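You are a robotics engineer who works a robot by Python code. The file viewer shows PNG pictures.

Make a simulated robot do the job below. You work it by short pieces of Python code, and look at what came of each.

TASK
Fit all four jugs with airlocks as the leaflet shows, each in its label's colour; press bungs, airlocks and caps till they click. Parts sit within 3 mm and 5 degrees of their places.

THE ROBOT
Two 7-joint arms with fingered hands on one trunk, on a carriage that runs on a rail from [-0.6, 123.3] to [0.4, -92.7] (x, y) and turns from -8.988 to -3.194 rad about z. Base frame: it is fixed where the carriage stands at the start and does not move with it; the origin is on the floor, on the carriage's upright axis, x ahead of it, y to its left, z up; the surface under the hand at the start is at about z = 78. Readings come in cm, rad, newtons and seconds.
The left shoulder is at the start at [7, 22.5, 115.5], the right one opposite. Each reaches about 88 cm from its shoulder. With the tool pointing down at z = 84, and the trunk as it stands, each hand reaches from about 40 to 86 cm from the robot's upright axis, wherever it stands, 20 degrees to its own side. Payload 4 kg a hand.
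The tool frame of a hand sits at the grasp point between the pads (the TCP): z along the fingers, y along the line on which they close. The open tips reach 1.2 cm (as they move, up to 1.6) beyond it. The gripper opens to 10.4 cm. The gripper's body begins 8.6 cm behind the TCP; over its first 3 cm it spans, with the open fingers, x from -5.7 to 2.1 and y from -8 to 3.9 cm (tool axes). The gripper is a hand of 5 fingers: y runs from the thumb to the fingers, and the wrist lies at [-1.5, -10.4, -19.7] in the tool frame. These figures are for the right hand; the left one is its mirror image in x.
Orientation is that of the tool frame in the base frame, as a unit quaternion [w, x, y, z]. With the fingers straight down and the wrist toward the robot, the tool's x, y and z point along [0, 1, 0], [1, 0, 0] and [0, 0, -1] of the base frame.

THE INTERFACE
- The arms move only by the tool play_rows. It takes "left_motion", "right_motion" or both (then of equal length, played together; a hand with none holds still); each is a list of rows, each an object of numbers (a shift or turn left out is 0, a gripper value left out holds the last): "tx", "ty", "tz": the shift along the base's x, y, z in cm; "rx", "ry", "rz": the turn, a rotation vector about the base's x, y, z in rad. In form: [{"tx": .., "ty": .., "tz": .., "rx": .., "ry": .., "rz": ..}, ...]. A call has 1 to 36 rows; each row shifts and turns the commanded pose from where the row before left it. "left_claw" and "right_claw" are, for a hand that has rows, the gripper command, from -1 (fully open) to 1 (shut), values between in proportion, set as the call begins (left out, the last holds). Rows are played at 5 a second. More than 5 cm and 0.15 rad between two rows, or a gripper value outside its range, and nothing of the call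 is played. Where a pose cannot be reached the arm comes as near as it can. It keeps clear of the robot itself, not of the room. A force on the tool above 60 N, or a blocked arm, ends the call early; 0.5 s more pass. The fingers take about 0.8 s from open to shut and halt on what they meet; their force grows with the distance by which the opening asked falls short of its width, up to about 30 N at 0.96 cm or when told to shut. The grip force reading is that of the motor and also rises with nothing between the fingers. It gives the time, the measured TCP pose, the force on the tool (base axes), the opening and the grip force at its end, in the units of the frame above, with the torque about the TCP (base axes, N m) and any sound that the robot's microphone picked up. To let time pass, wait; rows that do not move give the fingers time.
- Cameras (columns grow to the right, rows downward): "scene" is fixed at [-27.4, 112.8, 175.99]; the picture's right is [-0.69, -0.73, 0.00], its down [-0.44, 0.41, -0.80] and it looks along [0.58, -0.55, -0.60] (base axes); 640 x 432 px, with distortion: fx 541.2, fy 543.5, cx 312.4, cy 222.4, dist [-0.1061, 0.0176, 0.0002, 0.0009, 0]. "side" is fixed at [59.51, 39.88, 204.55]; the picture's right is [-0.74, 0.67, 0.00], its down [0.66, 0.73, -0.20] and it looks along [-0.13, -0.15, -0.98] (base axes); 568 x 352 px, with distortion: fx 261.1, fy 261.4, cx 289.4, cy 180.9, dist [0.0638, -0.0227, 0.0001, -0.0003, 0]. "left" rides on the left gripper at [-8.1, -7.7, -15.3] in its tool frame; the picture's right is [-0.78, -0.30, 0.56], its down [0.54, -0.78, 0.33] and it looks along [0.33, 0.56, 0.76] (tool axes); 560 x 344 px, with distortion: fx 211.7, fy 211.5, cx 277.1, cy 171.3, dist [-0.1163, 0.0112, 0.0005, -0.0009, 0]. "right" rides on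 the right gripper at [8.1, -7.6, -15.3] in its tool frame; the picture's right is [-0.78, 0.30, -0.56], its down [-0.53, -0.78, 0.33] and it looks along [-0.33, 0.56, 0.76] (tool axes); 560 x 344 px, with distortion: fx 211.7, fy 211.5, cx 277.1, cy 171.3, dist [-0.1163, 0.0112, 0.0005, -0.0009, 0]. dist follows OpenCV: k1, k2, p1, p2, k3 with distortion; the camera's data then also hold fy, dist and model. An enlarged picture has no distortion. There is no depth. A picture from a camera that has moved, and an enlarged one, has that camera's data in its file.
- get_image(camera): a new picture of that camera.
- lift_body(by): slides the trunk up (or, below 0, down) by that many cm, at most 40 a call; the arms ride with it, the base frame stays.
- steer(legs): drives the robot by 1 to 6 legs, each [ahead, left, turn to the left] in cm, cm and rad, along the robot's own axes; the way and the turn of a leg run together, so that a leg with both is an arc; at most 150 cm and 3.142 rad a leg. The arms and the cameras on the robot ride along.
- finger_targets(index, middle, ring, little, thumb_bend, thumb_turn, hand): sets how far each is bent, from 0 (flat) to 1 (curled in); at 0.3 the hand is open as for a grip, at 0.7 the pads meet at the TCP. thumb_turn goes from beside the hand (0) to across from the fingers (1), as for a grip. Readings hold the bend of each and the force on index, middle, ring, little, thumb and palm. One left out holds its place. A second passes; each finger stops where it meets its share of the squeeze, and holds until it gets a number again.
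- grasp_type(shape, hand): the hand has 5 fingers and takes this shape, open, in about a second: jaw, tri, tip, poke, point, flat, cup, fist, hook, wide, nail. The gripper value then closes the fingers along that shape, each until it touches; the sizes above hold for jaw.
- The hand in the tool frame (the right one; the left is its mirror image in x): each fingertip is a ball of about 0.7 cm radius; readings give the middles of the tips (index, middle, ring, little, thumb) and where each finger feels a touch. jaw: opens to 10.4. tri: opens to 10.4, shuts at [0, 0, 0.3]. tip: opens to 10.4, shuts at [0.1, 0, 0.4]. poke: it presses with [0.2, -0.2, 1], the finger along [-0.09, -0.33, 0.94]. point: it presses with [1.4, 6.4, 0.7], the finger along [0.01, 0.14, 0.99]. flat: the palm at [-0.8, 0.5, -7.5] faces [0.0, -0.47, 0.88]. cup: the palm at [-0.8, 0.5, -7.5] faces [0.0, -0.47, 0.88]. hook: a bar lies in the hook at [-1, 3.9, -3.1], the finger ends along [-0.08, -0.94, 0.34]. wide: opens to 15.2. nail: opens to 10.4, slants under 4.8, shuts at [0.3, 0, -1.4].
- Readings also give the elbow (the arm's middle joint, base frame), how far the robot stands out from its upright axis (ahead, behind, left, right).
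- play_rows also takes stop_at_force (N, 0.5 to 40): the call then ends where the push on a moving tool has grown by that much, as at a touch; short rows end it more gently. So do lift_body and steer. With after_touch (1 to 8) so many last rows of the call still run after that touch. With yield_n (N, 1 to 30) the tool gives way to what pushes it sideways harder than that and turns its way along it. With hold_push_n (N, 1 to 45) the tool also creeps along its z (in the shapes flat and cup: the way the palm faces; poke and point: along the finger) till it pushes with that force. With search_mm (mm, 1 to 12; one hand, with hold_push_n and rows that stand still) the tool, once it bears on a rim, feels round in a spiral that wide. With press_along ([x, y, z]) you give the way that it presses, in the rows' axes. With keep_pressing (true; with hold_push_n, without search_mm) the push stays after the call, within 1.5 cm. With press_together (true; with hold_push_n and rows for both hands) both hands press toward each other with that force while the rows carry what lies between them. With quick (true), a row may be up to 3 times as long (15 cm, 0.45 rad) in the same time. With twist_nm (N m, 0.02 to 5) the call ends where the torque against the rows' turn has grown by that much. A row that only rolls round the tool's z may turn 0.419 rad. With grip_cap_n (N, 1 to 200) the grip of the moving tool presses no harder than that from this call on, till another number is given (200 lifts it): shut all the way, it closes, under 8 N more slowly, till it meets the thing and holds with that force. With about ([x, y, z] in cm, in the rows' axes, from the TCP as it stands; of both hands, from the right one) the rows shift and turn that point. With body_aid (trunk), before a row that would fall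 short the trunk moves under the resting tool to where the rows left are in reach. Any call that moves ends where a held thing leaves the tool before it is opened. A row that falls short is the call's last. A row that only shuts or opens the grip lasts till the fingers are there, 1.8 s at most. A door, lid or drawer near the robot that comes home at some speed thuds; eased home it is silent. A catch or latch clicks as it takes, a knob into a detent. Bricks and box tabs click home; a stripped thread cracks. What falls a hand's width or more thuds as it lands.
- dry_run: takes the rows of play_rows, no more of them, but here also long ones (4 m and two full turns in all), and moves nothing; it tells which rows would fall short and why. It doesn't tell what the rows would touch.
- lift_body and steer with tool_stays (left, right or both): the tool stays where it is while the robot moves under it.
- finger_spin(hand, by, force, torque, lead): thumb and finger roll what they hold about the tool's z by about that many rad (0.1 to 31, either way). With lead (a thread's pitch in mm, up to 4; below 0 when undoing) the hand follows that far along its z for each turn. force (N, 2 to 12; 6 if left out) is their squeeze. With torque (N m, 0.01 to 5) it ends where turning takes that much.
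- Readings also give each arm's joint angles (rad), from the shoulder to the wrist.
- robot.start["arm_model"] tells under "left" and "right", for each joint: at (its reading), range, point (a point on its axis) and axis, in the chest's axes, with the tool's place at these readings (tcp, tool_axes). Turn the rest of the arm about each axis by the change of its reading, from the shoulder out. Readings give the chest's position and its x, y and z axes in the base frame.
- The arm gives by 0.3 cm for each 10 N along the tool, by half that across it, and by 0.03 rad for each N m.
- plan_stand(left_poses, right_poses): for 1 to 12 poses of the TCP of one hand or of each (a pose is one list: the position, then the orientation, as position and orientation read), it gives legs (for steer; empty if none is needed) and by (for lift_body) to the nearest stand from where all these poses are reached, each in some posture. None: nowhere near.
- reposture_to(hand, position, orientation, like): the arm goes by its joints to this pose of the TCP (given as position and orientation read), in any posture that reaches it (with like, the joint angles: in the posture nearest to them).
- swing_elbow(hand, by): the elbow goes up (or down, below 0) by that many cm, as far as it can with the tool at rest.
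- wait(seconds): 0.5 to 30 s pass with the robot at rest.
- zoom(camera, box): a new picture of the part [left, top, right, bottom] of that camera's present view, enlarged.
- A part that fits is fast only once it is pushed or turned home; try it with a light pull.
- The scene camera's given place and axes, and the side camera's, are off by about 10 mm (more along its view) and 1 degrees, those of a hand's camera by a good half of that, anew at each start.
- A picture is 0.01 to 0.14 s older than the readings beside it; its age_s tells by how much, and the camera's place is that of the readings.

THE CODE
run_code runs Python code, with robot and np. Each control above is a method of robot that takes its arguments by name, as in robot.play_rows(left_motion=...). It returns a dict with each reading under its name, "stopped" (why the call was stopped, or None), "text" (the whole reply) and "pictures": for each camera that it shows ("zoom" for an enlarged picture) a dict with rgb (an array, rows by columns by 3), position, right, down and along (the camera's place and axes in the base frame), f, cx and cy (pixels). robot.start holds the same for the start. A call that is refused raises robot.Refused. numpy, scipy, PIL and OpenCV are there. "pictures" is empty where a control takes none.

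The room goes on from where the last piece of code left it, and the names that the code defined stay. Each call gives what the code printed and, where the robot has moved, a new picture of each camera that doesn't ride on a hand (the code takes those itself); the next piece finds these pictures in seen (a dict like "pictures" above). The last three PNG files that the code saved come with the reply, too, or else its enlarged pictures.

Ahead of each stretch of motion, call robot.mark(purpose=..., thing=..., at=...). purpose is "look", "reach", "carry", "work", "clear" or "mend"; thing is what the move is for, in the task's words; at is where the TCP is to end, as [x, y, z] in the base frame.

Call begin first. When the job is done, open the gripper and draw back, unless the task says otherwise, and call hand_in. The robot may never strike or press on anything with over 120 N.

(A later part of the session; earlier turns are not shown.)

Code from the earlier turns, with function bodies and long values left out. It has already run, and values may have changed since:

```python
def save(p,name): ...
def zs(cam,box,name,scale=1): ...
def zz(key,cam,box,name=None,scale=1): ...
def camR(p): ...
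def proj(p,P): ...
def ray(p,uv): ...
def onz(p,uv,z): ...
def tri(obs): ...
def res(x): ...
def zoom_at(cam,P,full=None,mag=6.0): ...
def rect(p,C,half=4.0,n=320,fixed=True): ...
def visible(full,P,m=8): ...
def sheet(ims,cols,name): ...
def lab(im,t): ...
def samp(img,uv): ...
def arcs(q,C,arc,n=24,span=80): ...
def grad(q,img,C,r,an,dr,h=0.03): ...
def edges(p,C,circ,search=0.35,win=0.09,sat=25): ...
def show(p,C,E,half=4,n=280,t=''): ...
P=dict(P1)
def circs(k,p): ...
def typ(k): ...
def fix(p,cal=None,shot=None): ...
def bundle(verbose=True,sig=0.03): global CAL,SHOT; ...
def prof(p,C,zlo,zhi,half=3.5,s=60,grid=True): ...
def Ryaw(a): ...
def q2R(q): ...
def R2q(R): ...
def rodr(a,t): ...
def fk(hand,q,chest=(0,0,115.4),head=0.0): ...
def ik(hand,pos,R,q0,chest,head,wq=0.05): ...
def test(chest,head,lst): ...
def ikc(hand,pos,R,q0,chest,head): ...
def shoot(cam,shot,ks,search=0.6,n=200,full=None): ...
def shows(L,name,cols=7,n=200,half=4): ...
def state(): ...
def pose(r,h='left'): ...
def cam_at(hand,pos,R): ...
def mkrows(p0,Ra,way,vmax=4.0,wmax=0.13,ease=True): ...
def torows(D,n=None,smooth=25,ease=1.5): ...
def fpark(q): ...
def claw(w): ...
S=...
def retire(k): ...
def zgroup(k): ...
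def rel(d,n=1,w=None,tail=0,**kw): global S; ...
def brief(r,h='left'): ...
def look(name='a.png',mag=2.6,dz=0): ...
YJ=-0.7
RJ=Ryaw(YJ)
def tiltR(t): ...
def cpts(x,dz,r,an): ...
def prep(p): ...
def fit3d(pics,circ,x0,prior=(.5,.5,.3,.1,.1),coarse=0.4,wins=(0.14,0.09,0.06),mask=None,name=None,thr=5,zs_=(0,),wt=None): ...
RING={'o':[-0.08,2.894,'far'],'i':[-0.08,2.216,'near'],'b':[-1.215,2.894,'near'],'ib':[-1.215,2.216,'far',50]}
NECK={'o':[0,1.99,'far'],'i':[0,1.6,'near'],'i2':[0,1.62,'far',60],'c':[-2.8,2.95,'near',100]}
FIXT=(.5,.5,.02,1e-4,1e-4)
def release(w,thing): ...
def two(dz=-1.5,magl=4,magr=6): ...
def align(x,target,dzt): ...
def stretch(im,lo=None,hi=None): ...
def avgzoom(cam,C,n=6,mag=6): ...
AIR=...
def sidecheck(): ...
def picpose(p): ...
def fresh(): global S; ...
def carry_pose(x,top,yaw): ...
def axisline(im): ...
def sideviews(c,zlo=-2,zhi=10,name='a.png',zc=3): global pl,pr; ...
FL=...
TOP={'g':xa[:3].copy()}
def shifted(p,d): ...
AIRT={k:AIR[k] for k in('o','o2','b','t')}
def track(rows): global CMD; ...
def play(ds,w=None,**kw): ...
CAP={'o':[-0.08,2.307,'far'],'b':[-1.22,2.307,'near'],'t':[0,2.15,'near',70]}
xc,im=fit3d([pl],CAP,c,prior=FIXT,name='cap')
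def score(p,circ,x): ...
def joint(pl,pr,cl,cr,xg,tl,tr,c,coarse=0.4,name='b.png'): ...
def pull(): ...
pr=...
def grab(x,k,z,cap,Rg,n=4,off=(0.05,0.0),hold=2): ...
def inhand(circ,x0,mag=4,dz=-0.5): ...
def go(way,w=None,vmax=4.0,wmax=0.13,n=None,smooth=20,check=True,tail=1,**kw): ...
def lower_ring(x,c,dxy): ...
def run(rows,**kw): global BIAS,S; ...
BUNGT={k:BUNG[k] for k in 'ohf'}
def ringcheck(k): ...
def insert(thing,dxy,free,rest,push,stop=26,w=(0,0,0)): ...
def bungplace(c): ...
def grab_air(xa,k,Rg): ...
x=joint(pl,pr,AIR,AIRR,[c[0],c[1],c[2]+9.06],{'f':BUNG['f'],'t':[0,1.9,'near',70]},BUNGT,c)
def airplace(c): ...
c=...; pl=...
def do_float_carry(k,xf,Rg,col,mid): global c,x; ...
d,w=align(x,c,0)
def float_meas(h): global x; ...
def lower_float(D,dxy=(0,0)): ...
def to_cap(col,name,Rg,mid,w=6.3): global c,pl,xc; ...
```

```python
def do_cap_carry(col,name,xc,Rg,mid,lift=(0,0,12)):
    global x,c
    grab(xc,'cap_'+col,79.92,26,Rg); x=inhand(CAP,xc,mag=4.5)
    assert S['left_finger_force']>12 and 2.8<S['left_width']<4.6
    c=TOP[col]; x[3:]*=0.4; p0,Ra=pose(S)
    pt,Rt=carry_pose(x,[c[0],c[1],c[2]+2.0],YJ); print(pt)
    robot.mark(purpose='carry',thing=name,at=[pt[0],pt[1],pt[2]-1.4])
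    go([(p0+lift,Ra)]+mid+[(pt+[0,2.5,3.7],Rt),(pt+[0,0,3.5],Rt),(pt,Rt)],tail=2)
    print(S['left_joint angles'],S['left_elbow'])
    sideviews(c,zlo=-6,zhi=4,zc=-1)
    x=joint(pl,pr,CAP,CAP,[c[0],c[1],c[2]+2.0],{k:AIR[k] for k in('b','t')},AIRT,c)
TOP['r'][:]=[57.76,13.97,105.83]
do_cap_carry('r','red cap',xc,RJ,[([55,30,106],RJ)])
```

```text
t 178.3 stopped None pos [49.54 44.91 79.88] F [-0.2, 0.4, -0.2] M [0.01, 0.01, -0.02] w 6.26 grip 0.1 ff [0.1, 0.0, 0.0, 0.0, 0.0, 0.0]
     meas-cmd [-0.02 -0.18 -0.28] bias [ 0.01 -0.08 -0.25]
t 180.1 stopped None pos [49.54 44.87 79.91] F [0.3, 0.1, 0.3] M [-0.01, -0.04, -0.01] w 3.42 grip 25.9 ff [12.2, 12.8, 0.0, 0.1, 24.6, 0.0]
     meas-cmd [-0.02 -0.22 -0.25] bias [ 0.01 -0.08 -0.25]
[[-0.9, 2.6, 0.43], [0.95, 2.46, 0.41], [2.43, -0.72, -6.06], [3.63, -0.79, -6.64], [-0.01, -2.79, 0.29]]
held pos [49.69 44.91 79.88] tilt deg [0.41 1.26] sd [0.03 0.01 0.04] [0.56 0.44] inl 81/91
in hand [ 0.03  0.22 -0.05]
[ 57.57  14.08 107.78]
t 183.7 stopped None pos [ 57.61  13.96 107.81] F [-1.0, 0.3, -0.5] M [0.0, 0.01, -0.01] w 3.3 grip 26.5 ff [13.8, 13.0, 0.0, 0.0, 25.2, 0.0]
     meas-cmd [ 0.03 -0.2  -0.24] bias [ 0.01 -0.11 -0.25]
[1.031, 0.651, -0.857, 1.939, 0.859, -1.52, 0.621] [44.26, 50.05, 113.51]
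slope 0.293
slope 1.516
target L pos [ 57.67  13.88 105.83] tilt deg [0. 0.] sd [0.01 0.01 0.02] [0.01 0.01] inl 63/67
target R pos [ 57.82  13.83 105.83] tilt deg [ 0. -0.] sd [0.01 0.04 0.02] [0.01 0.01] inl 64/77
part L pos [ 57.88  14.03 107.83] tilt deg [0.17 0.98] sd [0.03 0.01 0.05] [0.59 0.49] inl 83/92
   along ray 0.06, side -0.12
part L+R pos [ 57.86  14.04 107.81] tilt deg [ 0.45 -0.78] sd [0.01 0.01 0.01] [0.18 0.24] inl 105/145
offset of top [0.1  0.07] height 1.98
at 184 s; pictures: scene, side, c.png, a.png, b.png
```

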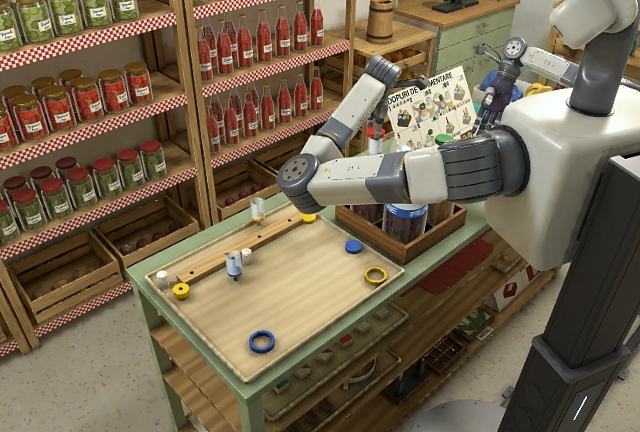

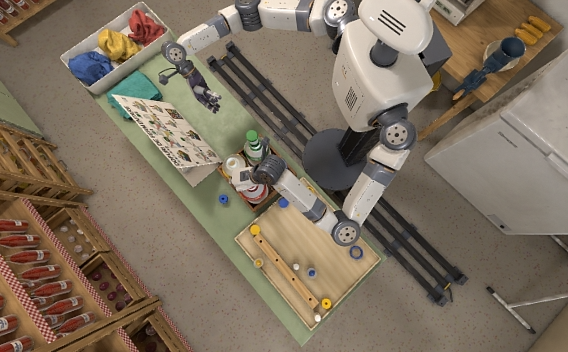

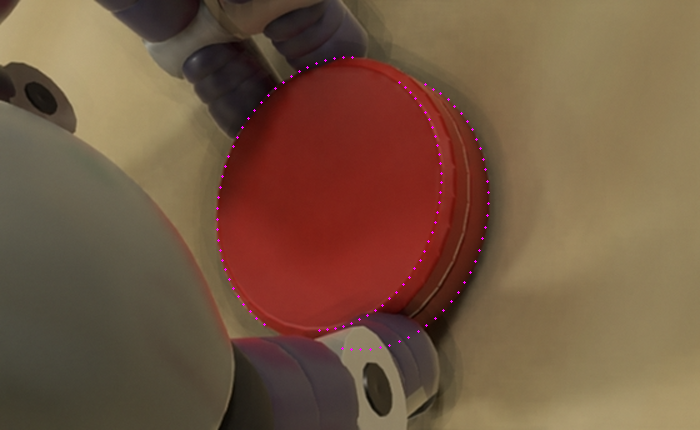

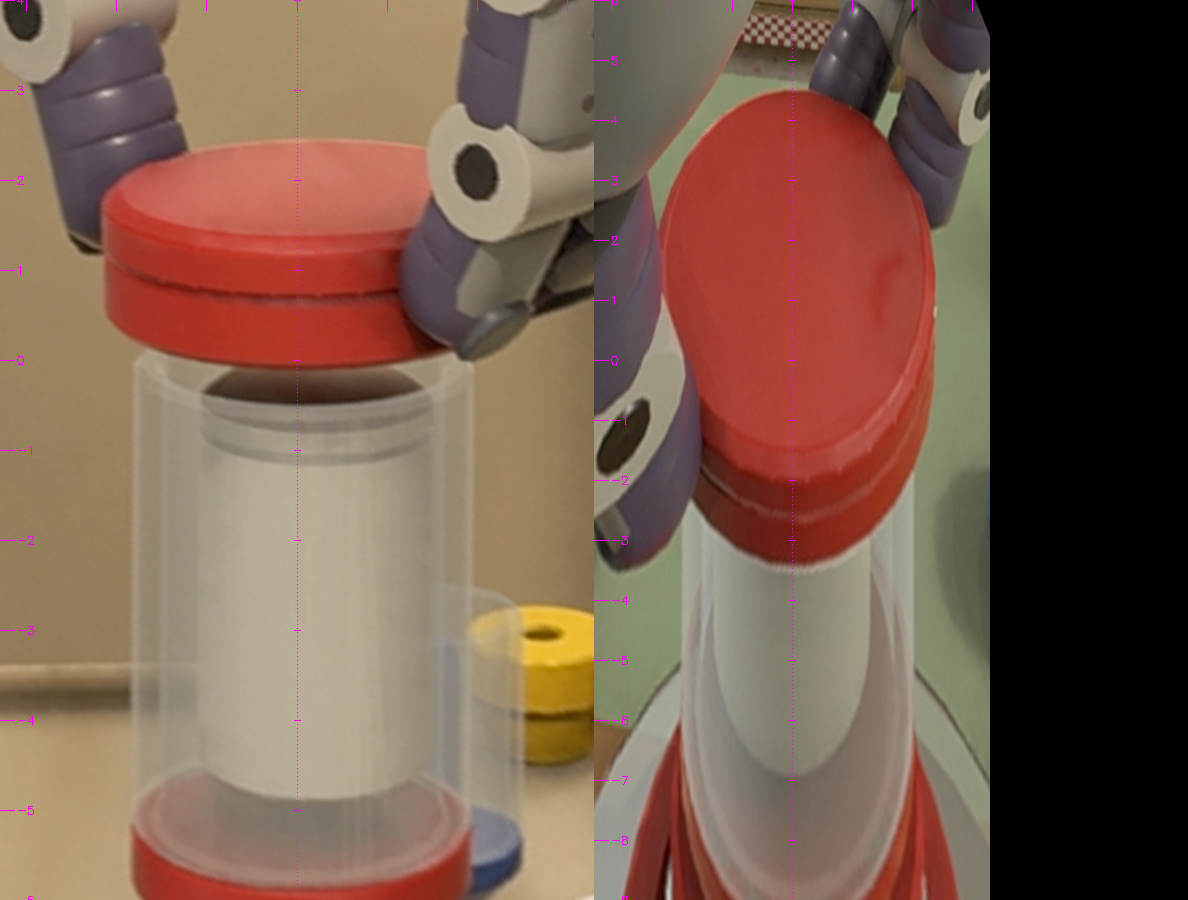

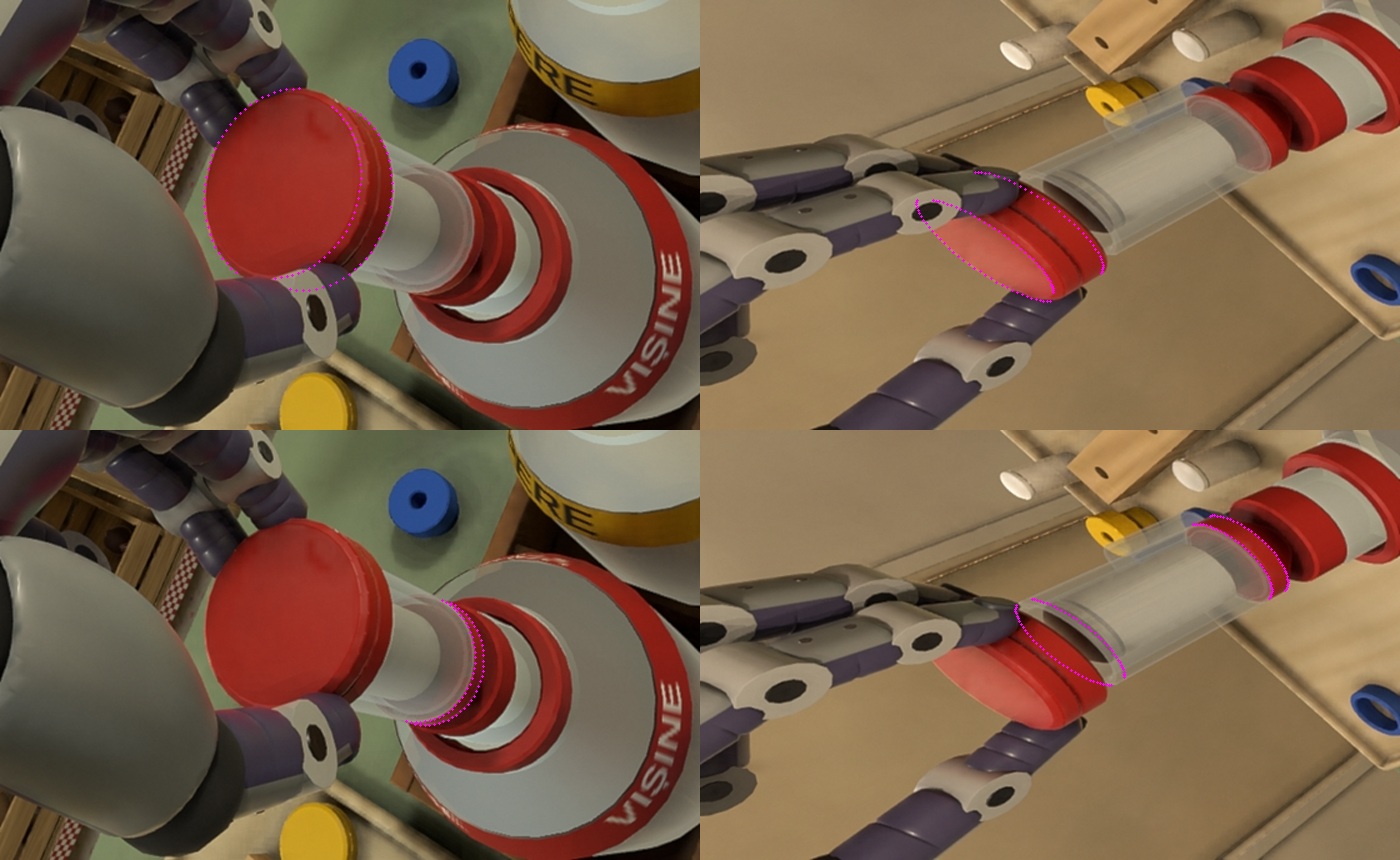

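```python
ok=insert('red cap',(-0.08,-0.03),1.0,0.37,18,stop=22); print(ok)
sideviews(c,zlo=-6,zhi=4,zc=-1)
```

```text
t 185.0 stopped None pos [ 57.63  14.03 106.96] F [0.7, -0.8, 2.5] M [-0.04, -0.03, 0.0] w 3.27 grip 26.3 ff [14.3, 12.9, 0.1, 0.0, 24.9, 0.0]
     meas-cmd [ 0.13 -0.1  -0.09] bias [ 0.01 -0.11 -0.25]
t 187.1 stopped None pos [ 57.42  14.01 106.31] F [0.0, -1.5, 17.4] M [0.06, 0.06, 0.03] w 3.37 grip 26.0 ff [14.8, 14.6, 0.1, 0.0, 28.6, 0.1]
   >> heard: snap
     meas-cmd [-0.08 -0.12  0.75] bias [ 0.01 -0.11 -0.25]
True
slope 0.294
slope 1.351
at 187 s; pictures: scene, side, a.png
```

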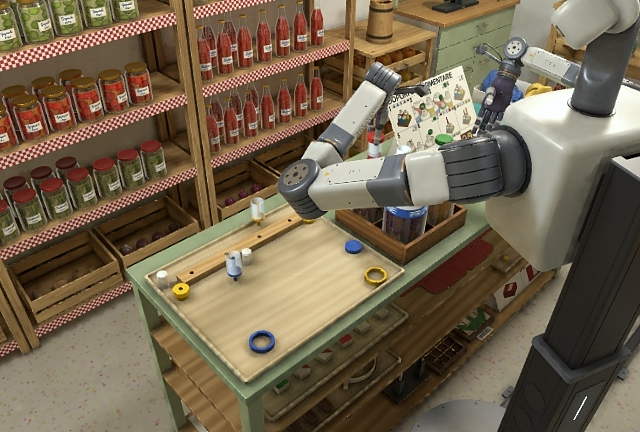

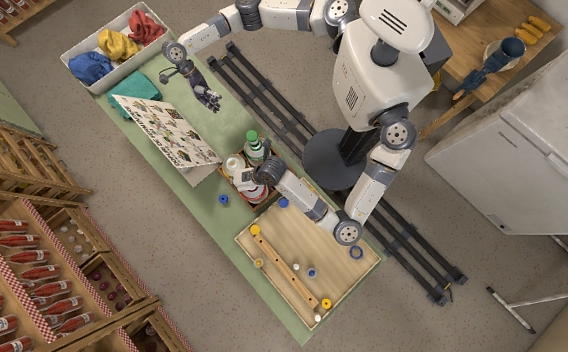

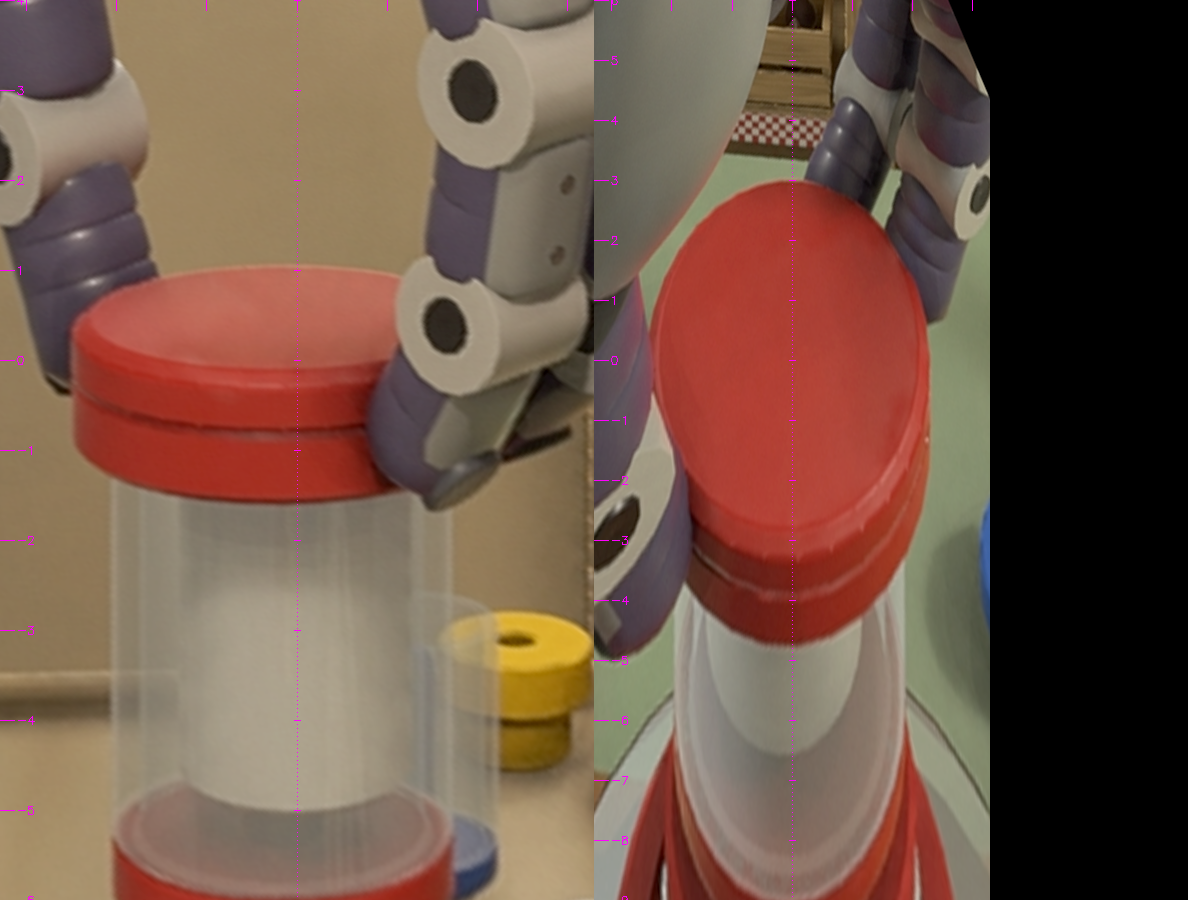

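```python
if pull():
    release(7.0,'red cap')
    p0,Ra=fresh(); c=P['ring_y']; Rg=Ryaw(-1.2)
    robot.mark(purpose='reach',thing='yellow ring',at=[c[0],c[1],79.9])
    go([(p0+[0,0,4.5],Ra),([55,28,107],Ryaw(-0.8)),([45,33,93],Ryaw(-1.1)),([c[0],c[1],87.5],Rg),([c[0],c[1],82.8],Rg)],tail=2)
    print(S['left_joint angles'],S['left_elbow'])
    pl=zoom_at('left',c+[0,0,-0.5],mag=3); xr,im=fit3d([pl],RING,c,prior=FIXT,name='ring'); print(c,fresh()[0])
    pr=zoom_at('right',TOP['r']+[0,0,-4.5],mag=4); pr['shot']='right2'
    sheet(im+[axisline(prof(pr,TOP['r'],-13,3,s=45))],2,'a.png')
```

```text
t 189.2 stopped None pos [ 57.49  14.11 106.49] F [0.5, -1.1, -5.0] M [-0.02, 0.0, 0.06] w 3.35 grip 25.7 ff [13.4, 12.8, 0.1, 0.1, 25.0, 0.1]
     meas-cmd [-0.01 -0.02 -0.51] bias [ 0.01 -0.11 -0.25]
pull holds 0.18
t 192.0 stopped None pos [ 57.48  14.21 106.51] F [-0.9, -0.5, 0.6] M [0.01, 0.02, 0.04] w 7.14 grip 0.1 ff [0.0, 0.1, 0.0, 0.0, 0.0, 0.1]
     meas-cmd [-0.02  0.08 -0.49] bias [ 0.01 -0.11 -0.25]
t 195.4 stopped None pos [39.48 31.32 82.63] F [0.0, -0.9, 0.1] M [0.03, 0.03, -0.02] w 7.14 grip 0.0 ff [0.0, 0.0, 0.0, 0.1, 0.0, 0.0]
     meas-cmd [ 0.01  0.13 -0.5 ] bias [ 0.01 -0.04 -0.32]
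[0.091, 1.25, -0.859, 2.206, 0.726, -0.578, 0.15] [27.27, 69.83, 114.91]
ring pos [39.54 31.   79.91] tilt deg [-0. -0.] sd [0.01 0.01 0.02] [0.01 0.01] inl 133/137
[39.45 31.15 79.91] [39.53 31.33 82.71]
slope 0.294
at 195 s; pictures: scene, side, a.png
```

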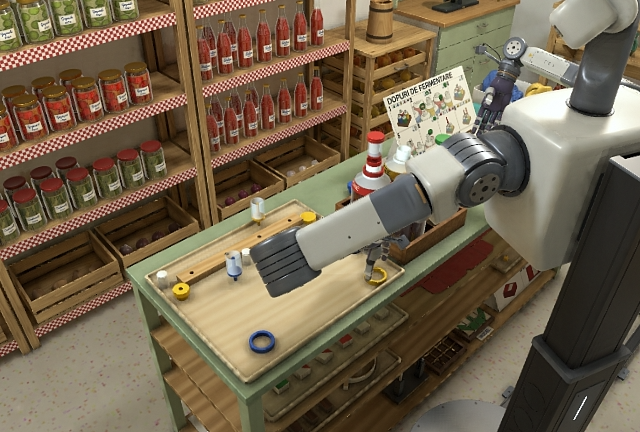

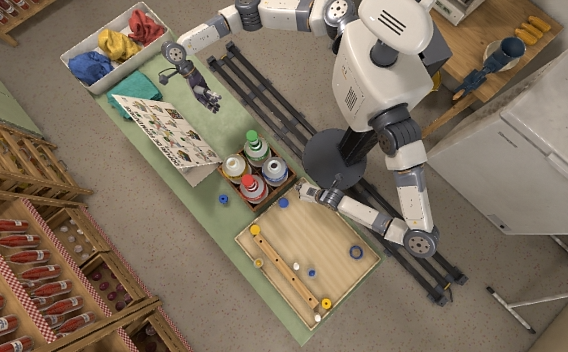

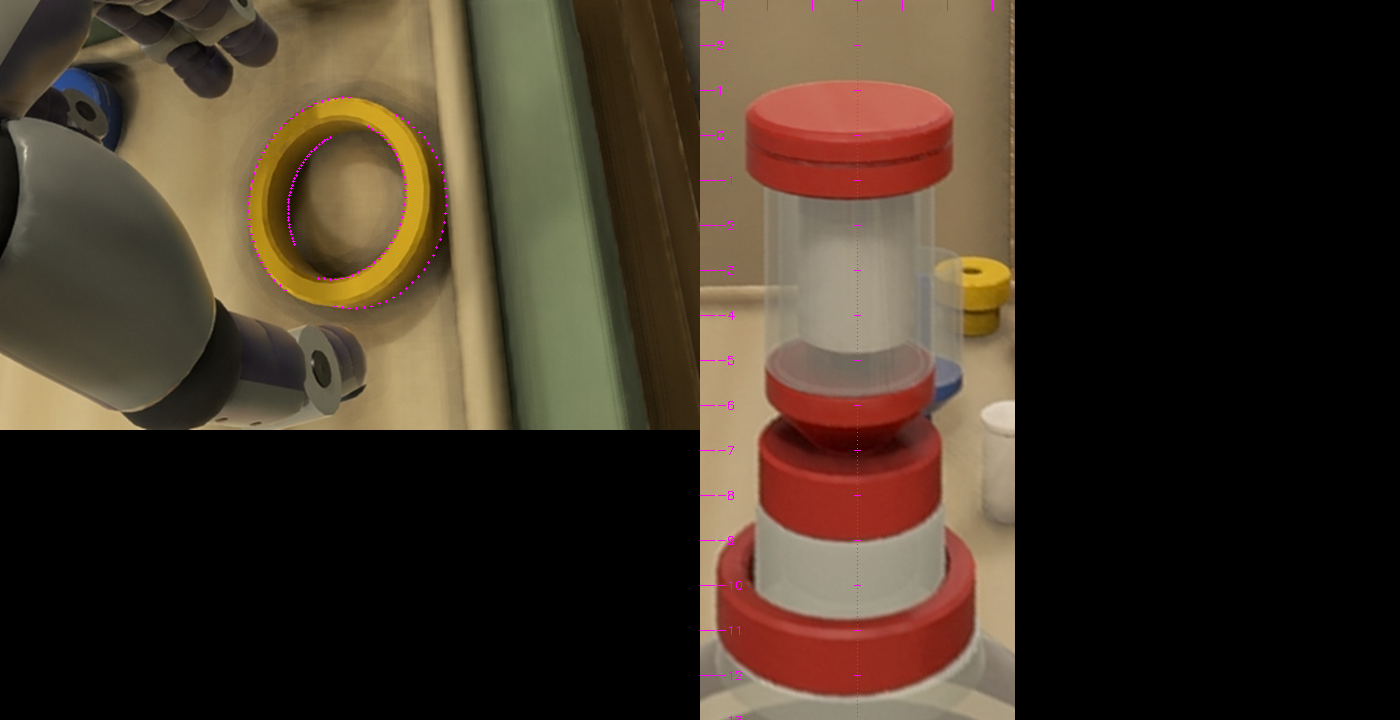

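```python
grab(xr,'ring_y',79.97,14,Rg); x=inhand(RING,xr)
assert S['left_finger_force']>8 and 4.3<S['left_width']<5.8
c=P['neck_y']; x[3:]*=0.3; p0,Ra=pose(S)
pt,Rt=carry_pose(x,[c[0],c[1],c[2]+2.0],YJ); print(pt)
robot.mark(purpose='carry',thing='yellow ring',at=[pt[0],pt[1],96.2])
go([(p0+[0.5,0.5,7],Ra),([49,30,100],Ryaw(-0.9)),([51.5,21,109.5],RJ),([54,8,110],Rt),(pt+[0,0,9.5],Rt),(pt,Rt)],tail=2)
print(S['left_joint angles'],S['left_elbow'])
sideviews(c,zlo=-5,zhi=4,zc=0)
x=joint(pl,pr,RING,RING,[c[0],c[1],c[2]+2.0],NECK,NECK,c)
zs('scene',[340,75,480,205],'c.png',2);
```

```text
t 196.6 stopped None pos [39.43 30.96 79.99] F [0.6, 0.5, -0.8] M [-0.01, 0.01, -0.01] w 7.14 grip 0.0 ff [0.0, 0.0, 0.1, 0.1, 0.1, 0.0]
     meas-cmd [ 0.01 -0.08 -0.33] bias [ 0.01 -0.05 -0.33]
t 198.6 stopped None pos [39.43 30.95 79.97] F [0.6, 1.0, 0.2] M [0.03, 0.0, -0.04] w 4.78 grip 13.8 ff [6.5, 7.3, 0.0, 0.0, 13.3, 0.1]
     meas-cmd [ 0.01 -0.09 -0.35] bias [ 0.01 -0.05 -0.33]
[[-0.91, 2.98, 0.42], [0.81, 2.97, 0.41], [2.55, -0.68, -6.12], [3.59, -0.82, -6.67], [-0.03, -3.36, 0.29]]
held pos [39.49 31.   79.91] tilt deg [-0.05 -0.34] sd [0.02 0.01 0.03] [0.36 0.29] inl 122/127
in hand [0.01 0.16 0.04]
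[57.33  1.53 99.74]
t 202.9 stopped None pos [57.24  1.55 99.53] F [1.1, 0.4, -0.3] M [0.01, -0.04, 0.02] w 4.74 grip 13.9 ff [7.1, 6.7, 0.0, 0.0, 13.4, 0.1]
     meas-cmd [-0.08  0.02 -0.55] bias [-0.02 -0.03 -0.39]
[1.002, 0.33, -1.023, 1.634, 0.618, -1.391, 0.681] [43.88, 39.68, 109.65]
slope 0.696
slope 1.549
target L pos [57.52  1.39 97.7 ] tilt deg [ 0. -0.] sd [0.01 0.01 0.02] [0.01 0.01] inl 80/109
target R pos [57.42  1.48 97.68] tilt deg [-0. -0.] sd [0.01 0.03 0.02] [0.01 0.01] inl 68/93
part L pos [57.33  1.54 99.58] tilt deg [ 0.04 -0.17] sd [0.02 0.01 0.04] [0.37 0.31] inl 129/135
   along ray 0.10, side 0.00
part L+R pos [57.39  1.54 99.49] tilt deg [-0.3  -0.41] sd [0.01 0.01 0.01] [0.16 0.17] inl 209/246
offset of top [-0.06  0.11] height 1.79
at 203 s; pictures: scene, side, a.png, b.png, c.png
```

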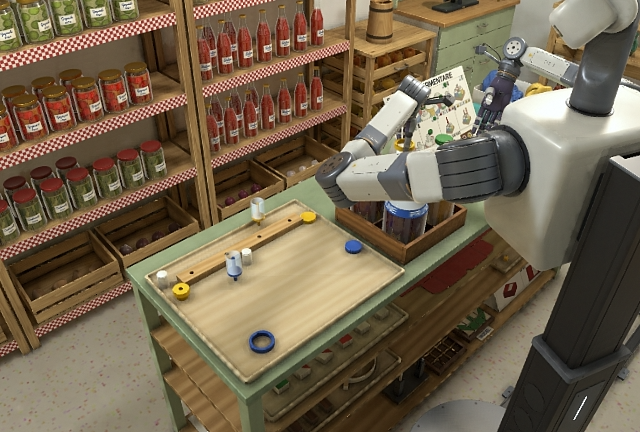

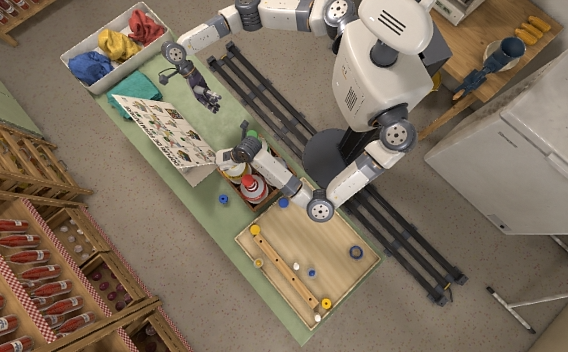

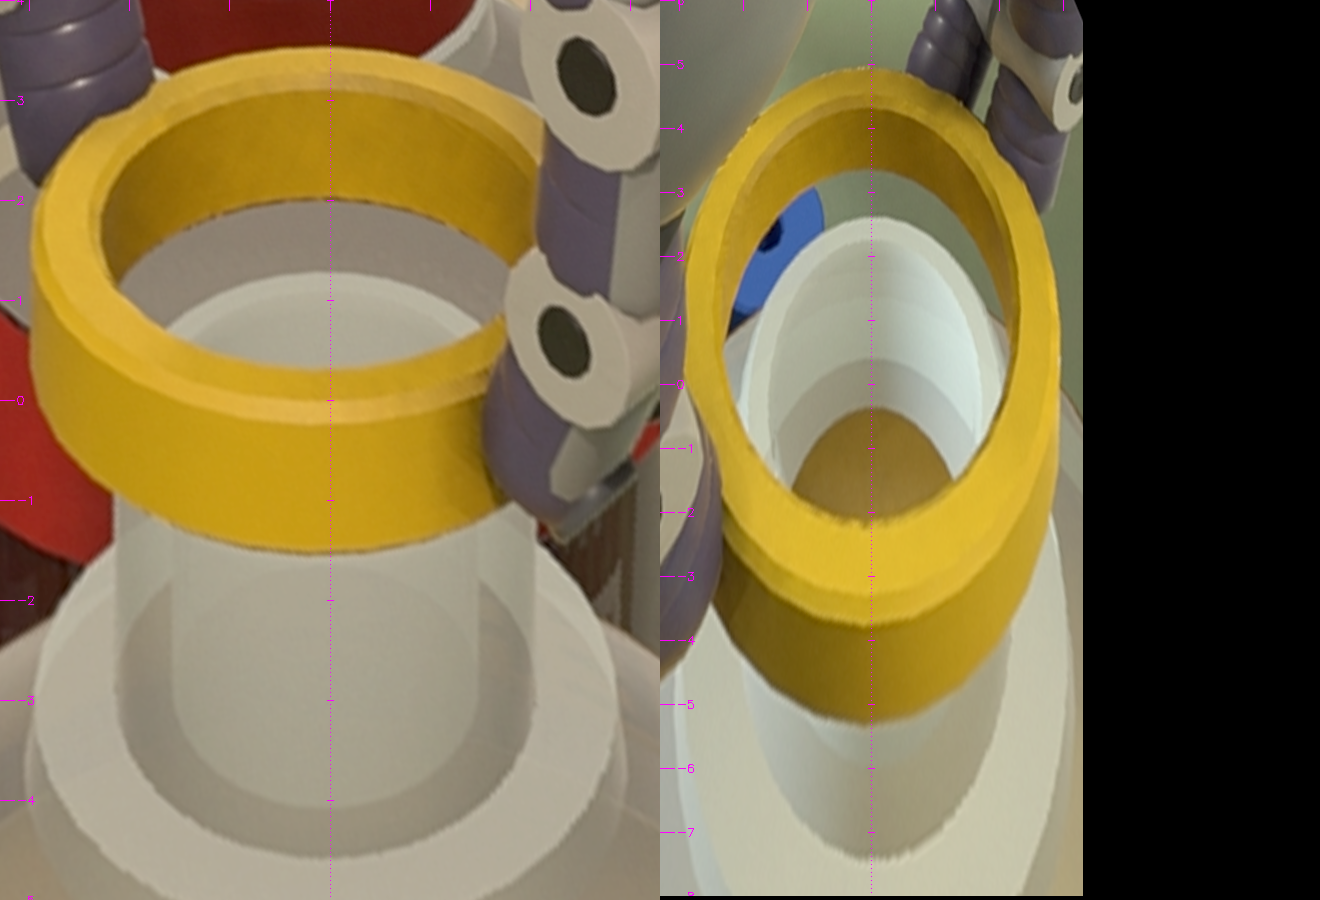

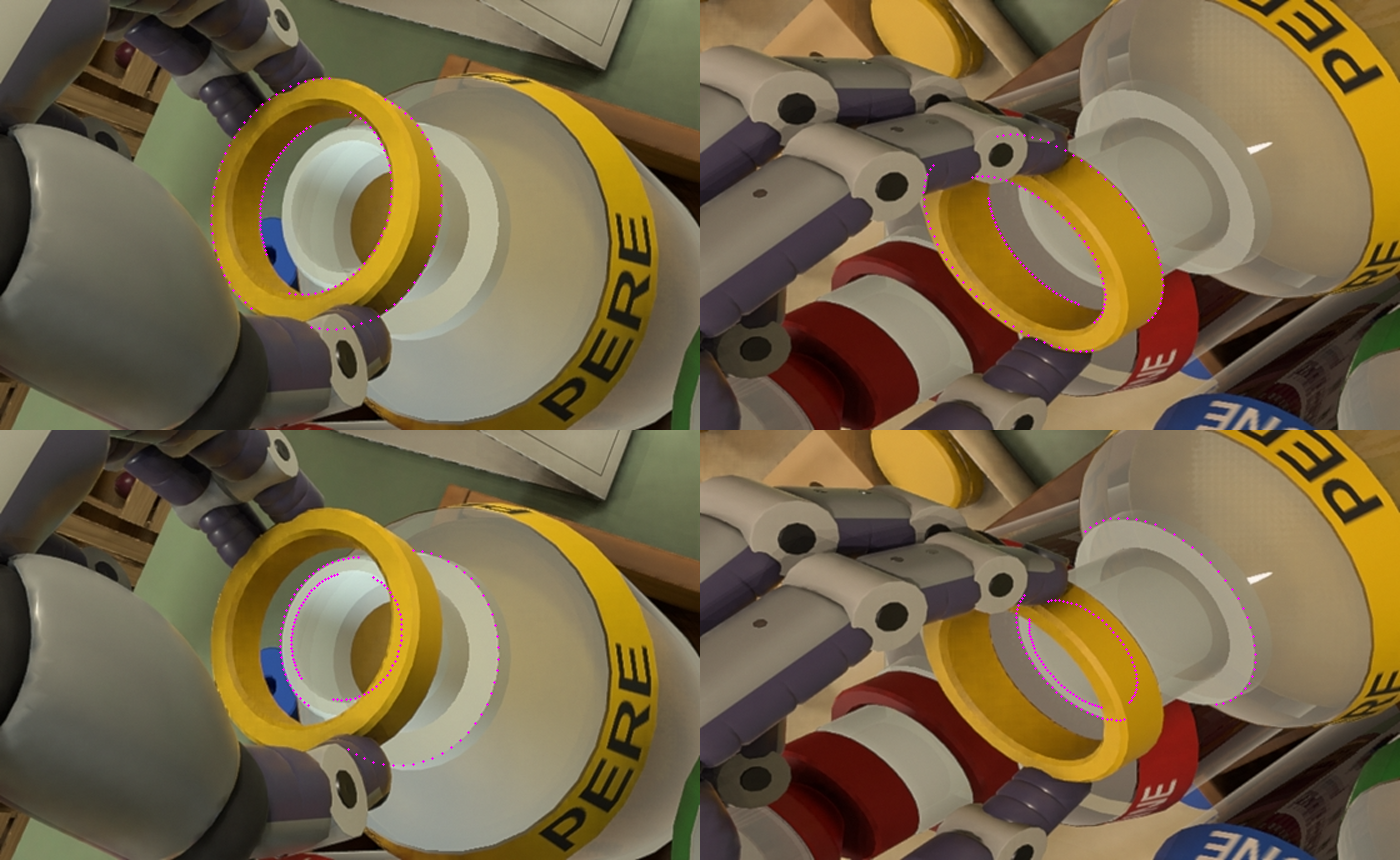

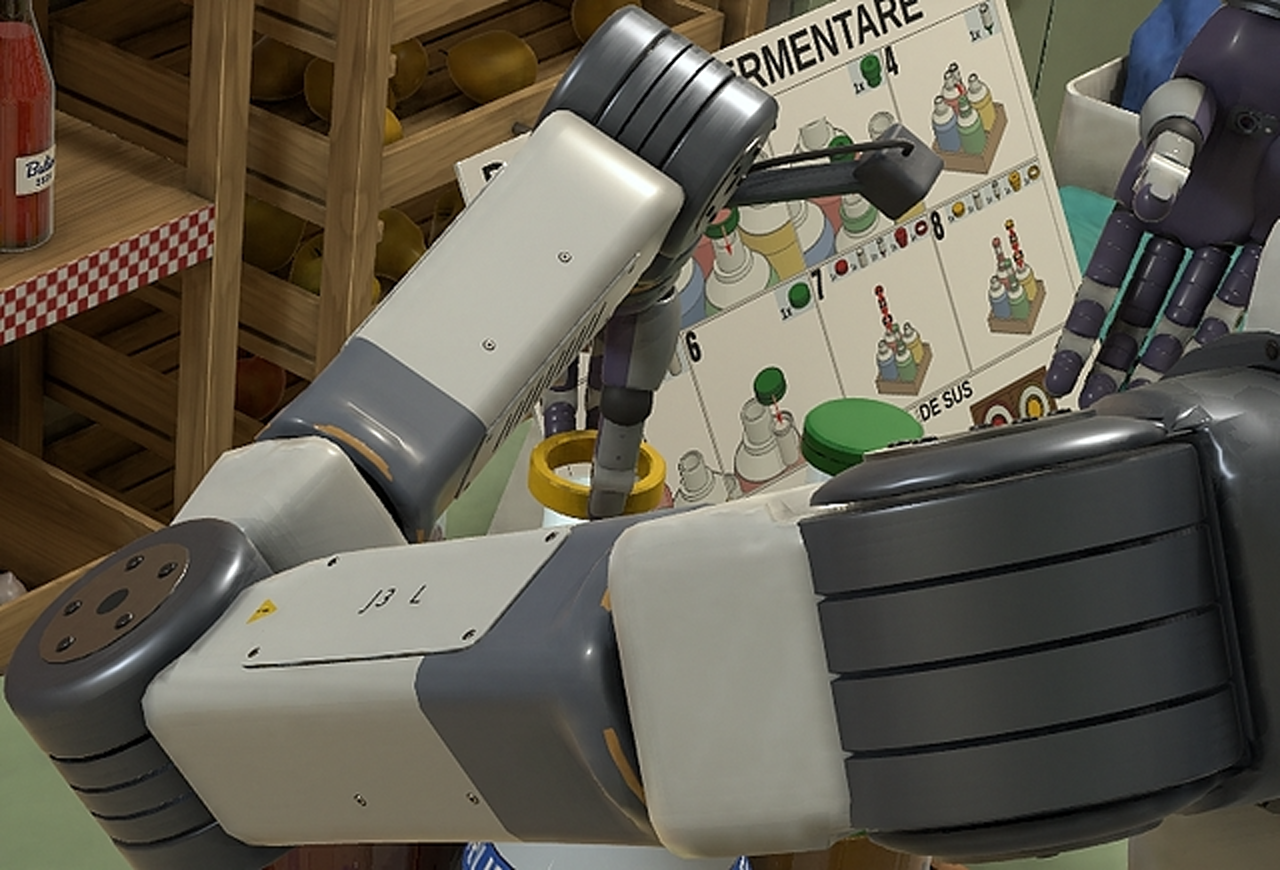

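```python
x=lower_ring(x,c,(0.03,-0.1))
```

```text
t 205.2 stopped None pos [57.21  1.47 96.3 ] F [-0.4, 0.5, 2.7] M [0.04, 0.01, -0.05] w 4.74 grip 13.8 ff [6.8, 6.8, 0.0, 0.0, 13.4, 0.0]
     meas-cmd [-0.14  0.04 -0.24] bias [-0.02 -0.03 -0.39]
slope 0.696
slope 1.257
target L pos [57.58  1.32 97.71] tilt deg [-0. -0.] sd [0.02 0.01 0.02] [0.01 0.01] inl 64/99
target R pos [57.39  1.38 97.71] tilt deg [ 0. -0.] sd [0.01 0.03 0.02] [0.01 0.01] inl 88/103
part L pos [57.46  1.43 96.08] tilt deg [-0.33  1.78] sd [0.03 0.01 0.05] [0.45 0.32] inl 97/108
   along ray -0.22, side 0.06
part L+R pos [57.39  1.44 96.21] tilt deg [-1.36  2.08] sd [0.01 0.01 0.01] [0.2  0.21] inl 147/200
offset of top [-0.07  0.02] height -1.49
at 205 s; pictures: scene, side, a.png, b.png
```

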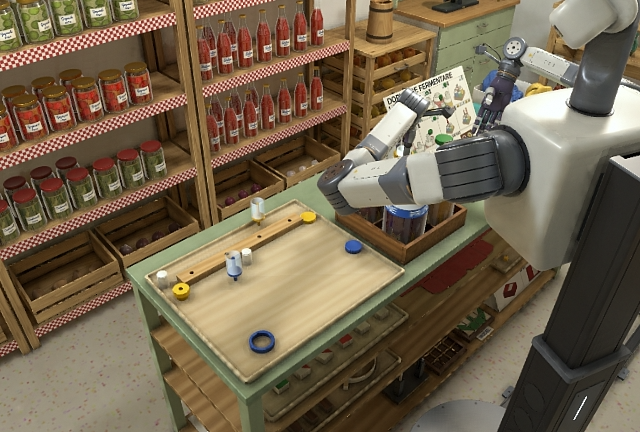

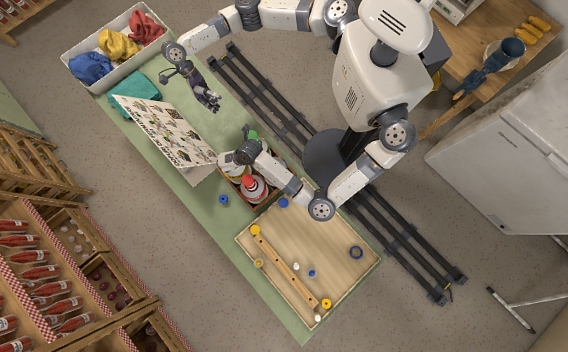

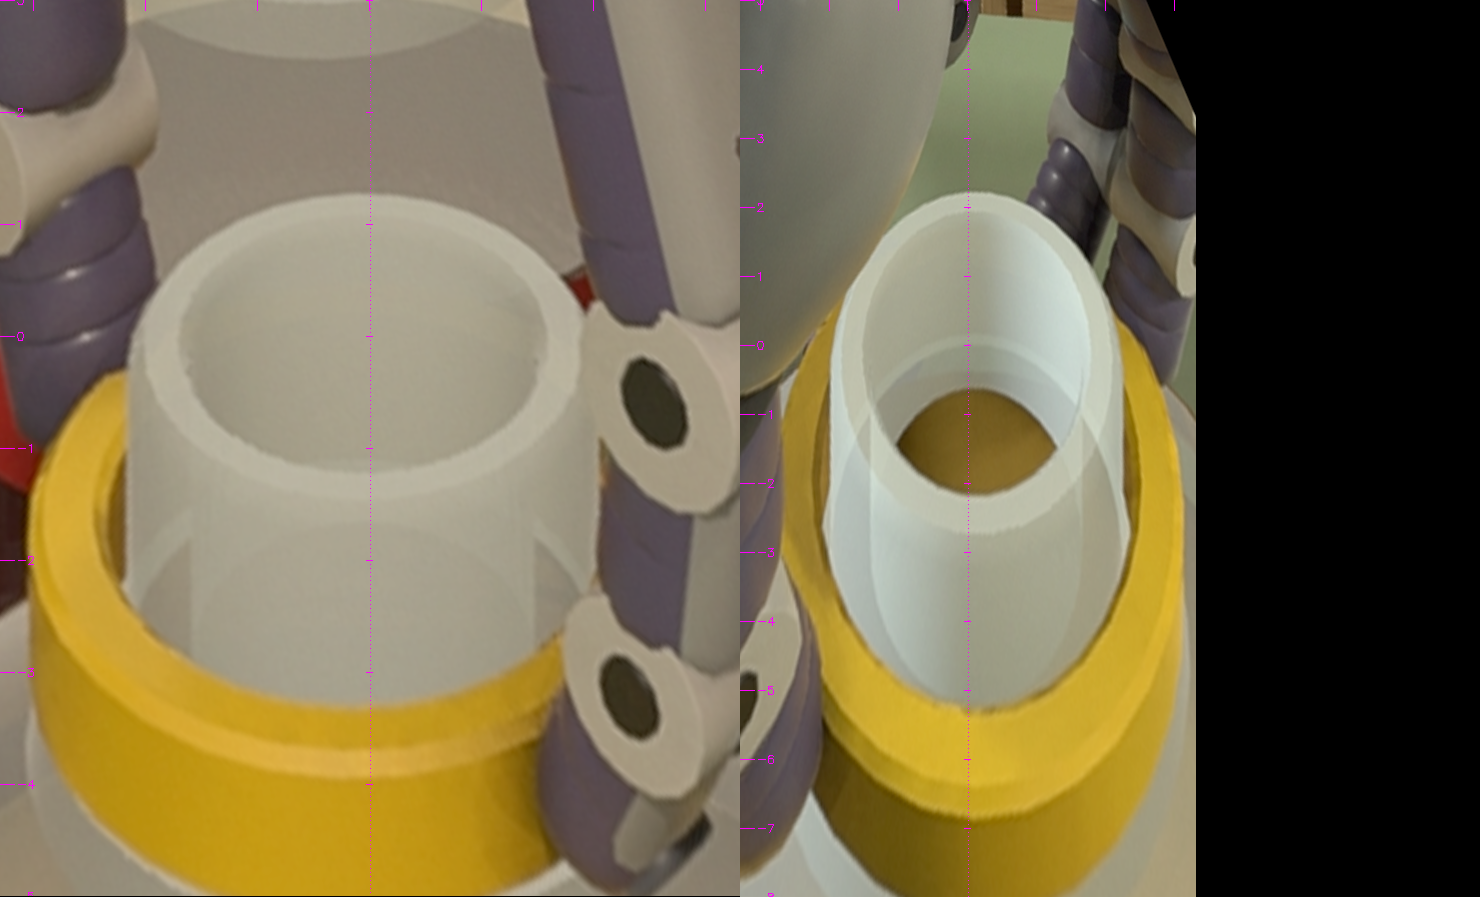

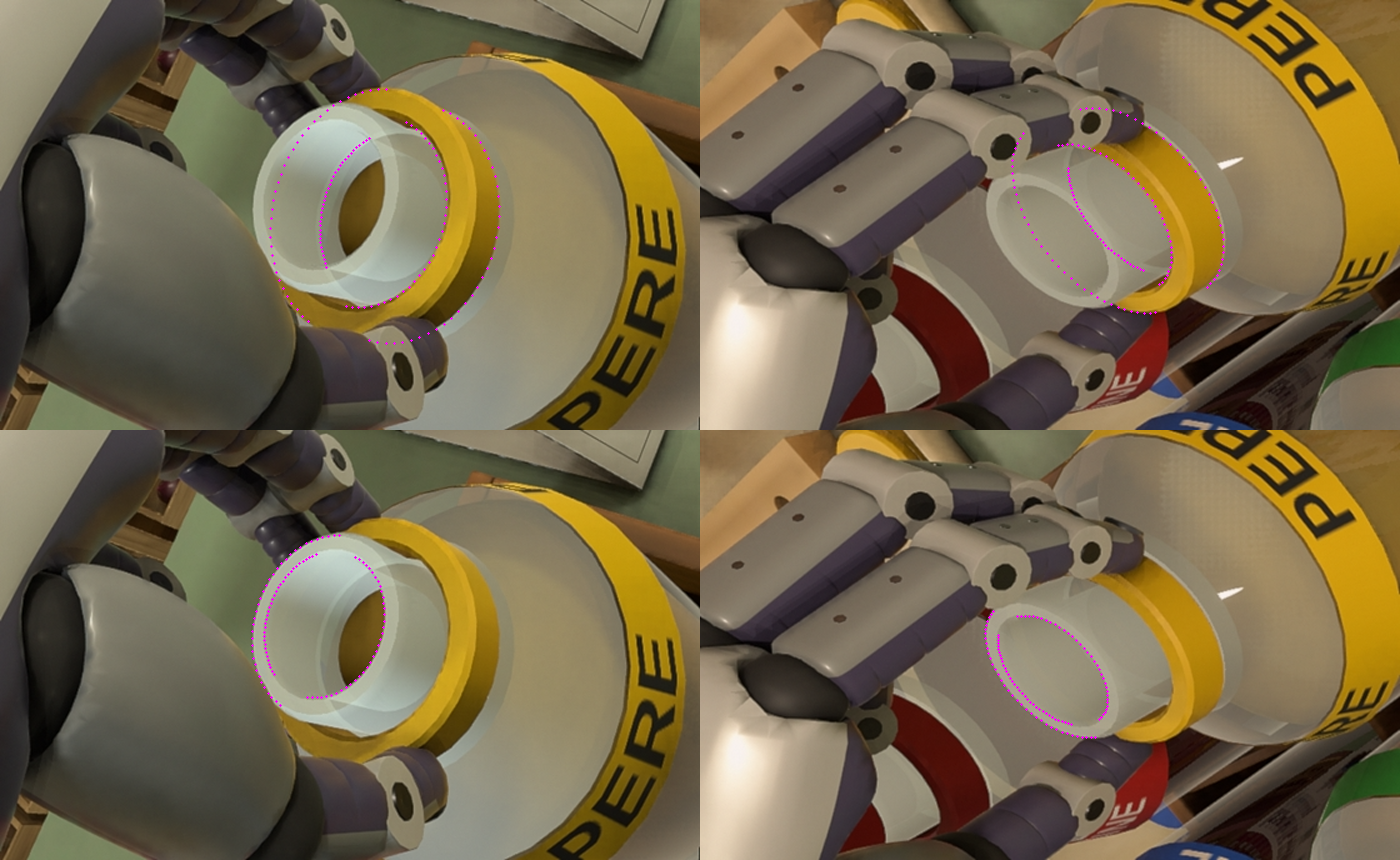

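```python
release(6.4,'yellow ring')
p0,Ra=fresh(); c=P['bung_y']; Rg=Ryaw(0.1)
robot.mark(purpose='reach',thing='yellow bung',at=[c[0],c[1],81.35])
go([(p0+[0,0,13],Ra),([55,12,111],RJ),([57,32,108],Ryaw(-0.5)),([c[0]-1,c[1]-4,95],Rg),([c[0],c[1],91],Rg),([c[0],c[1],85.0],Rg)],tail=2)
print(S['left_joint angles'],S['left_elbow'])
pl=zoom_at('left',c+[0,0,-1],mag=2.8); xb,im=fit3d([pl],BUNGT,c,prior=FIXT,name='bung'); print(c,fresh()[0])
sheet(im+ringcheck('neck_y')+[rect(pl,[c[0],c[1],80.7],half=7,n=420)],2,'a.png')
```

```text
t 206.5 stopped None pos [57.45  1.51 96.19] F [-0.2, -0.3, 0.7] M [-0.02, -0.03, -0.02] w 6.5 grip 0.0 ff [0.1, 0.0, 0.0, 0.1, 0.1, 0.0]
     meas-cmd [ 0.1   0.08 -0.35] bias [-0.02 -0.03 -0.39]
t 212.3 stopped None pos [66.85 72.05 85.18] F [0.2, -0.4, 0.1] M [0.0, -0.01, -0.01] w 6.44 grip 0.0 ff [0.0, 0.1, 0.0, 0.0, 0.1, 0.0]
     meas-cmd [ 0.04  0.14 -0.18] bias [ 0.    0.02 -0.33]
[0.281, 1.429, -0.806, 1.176, 1.456, -0.405, 0.262] [28.86, 71.04, 121.05]
bung pos [66.79 71.9  81.54] tilt deg [ 0. -0.] sd [0.01 0.01 0.02] [0.01 0.01] inl 103/105
[66.76 71.92 81.53] [66.97 71.99 85.21]
neck pos [57.38  1.39 97.71] tilt deg [ 0. -0.] sd [0.01 0.03 0.02] [0.01 0.01] inl 72/98
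ring pos [57.3  1.5 96.2] tilt deg [0. 0.] sd [0.01 0.02 0.02] [0.01 0.01] inl 76/87
   ring - neck [-0.08  0.11]
neck pos [57.46  1.4  97.7 ] tilt deg [-0. -0.] sd [0.01 0.01 0.02] [0.01 0.01] inl 78/106
ring pos [57.36  1.37 96.18] tilt deg [0. 0.] sd [0.01 0.01 0.02] [0.01 0.01] inl 103/108
   ring - neck [-0.09 -0.03]
at 212 s; pictures: scene, side, a.png
```

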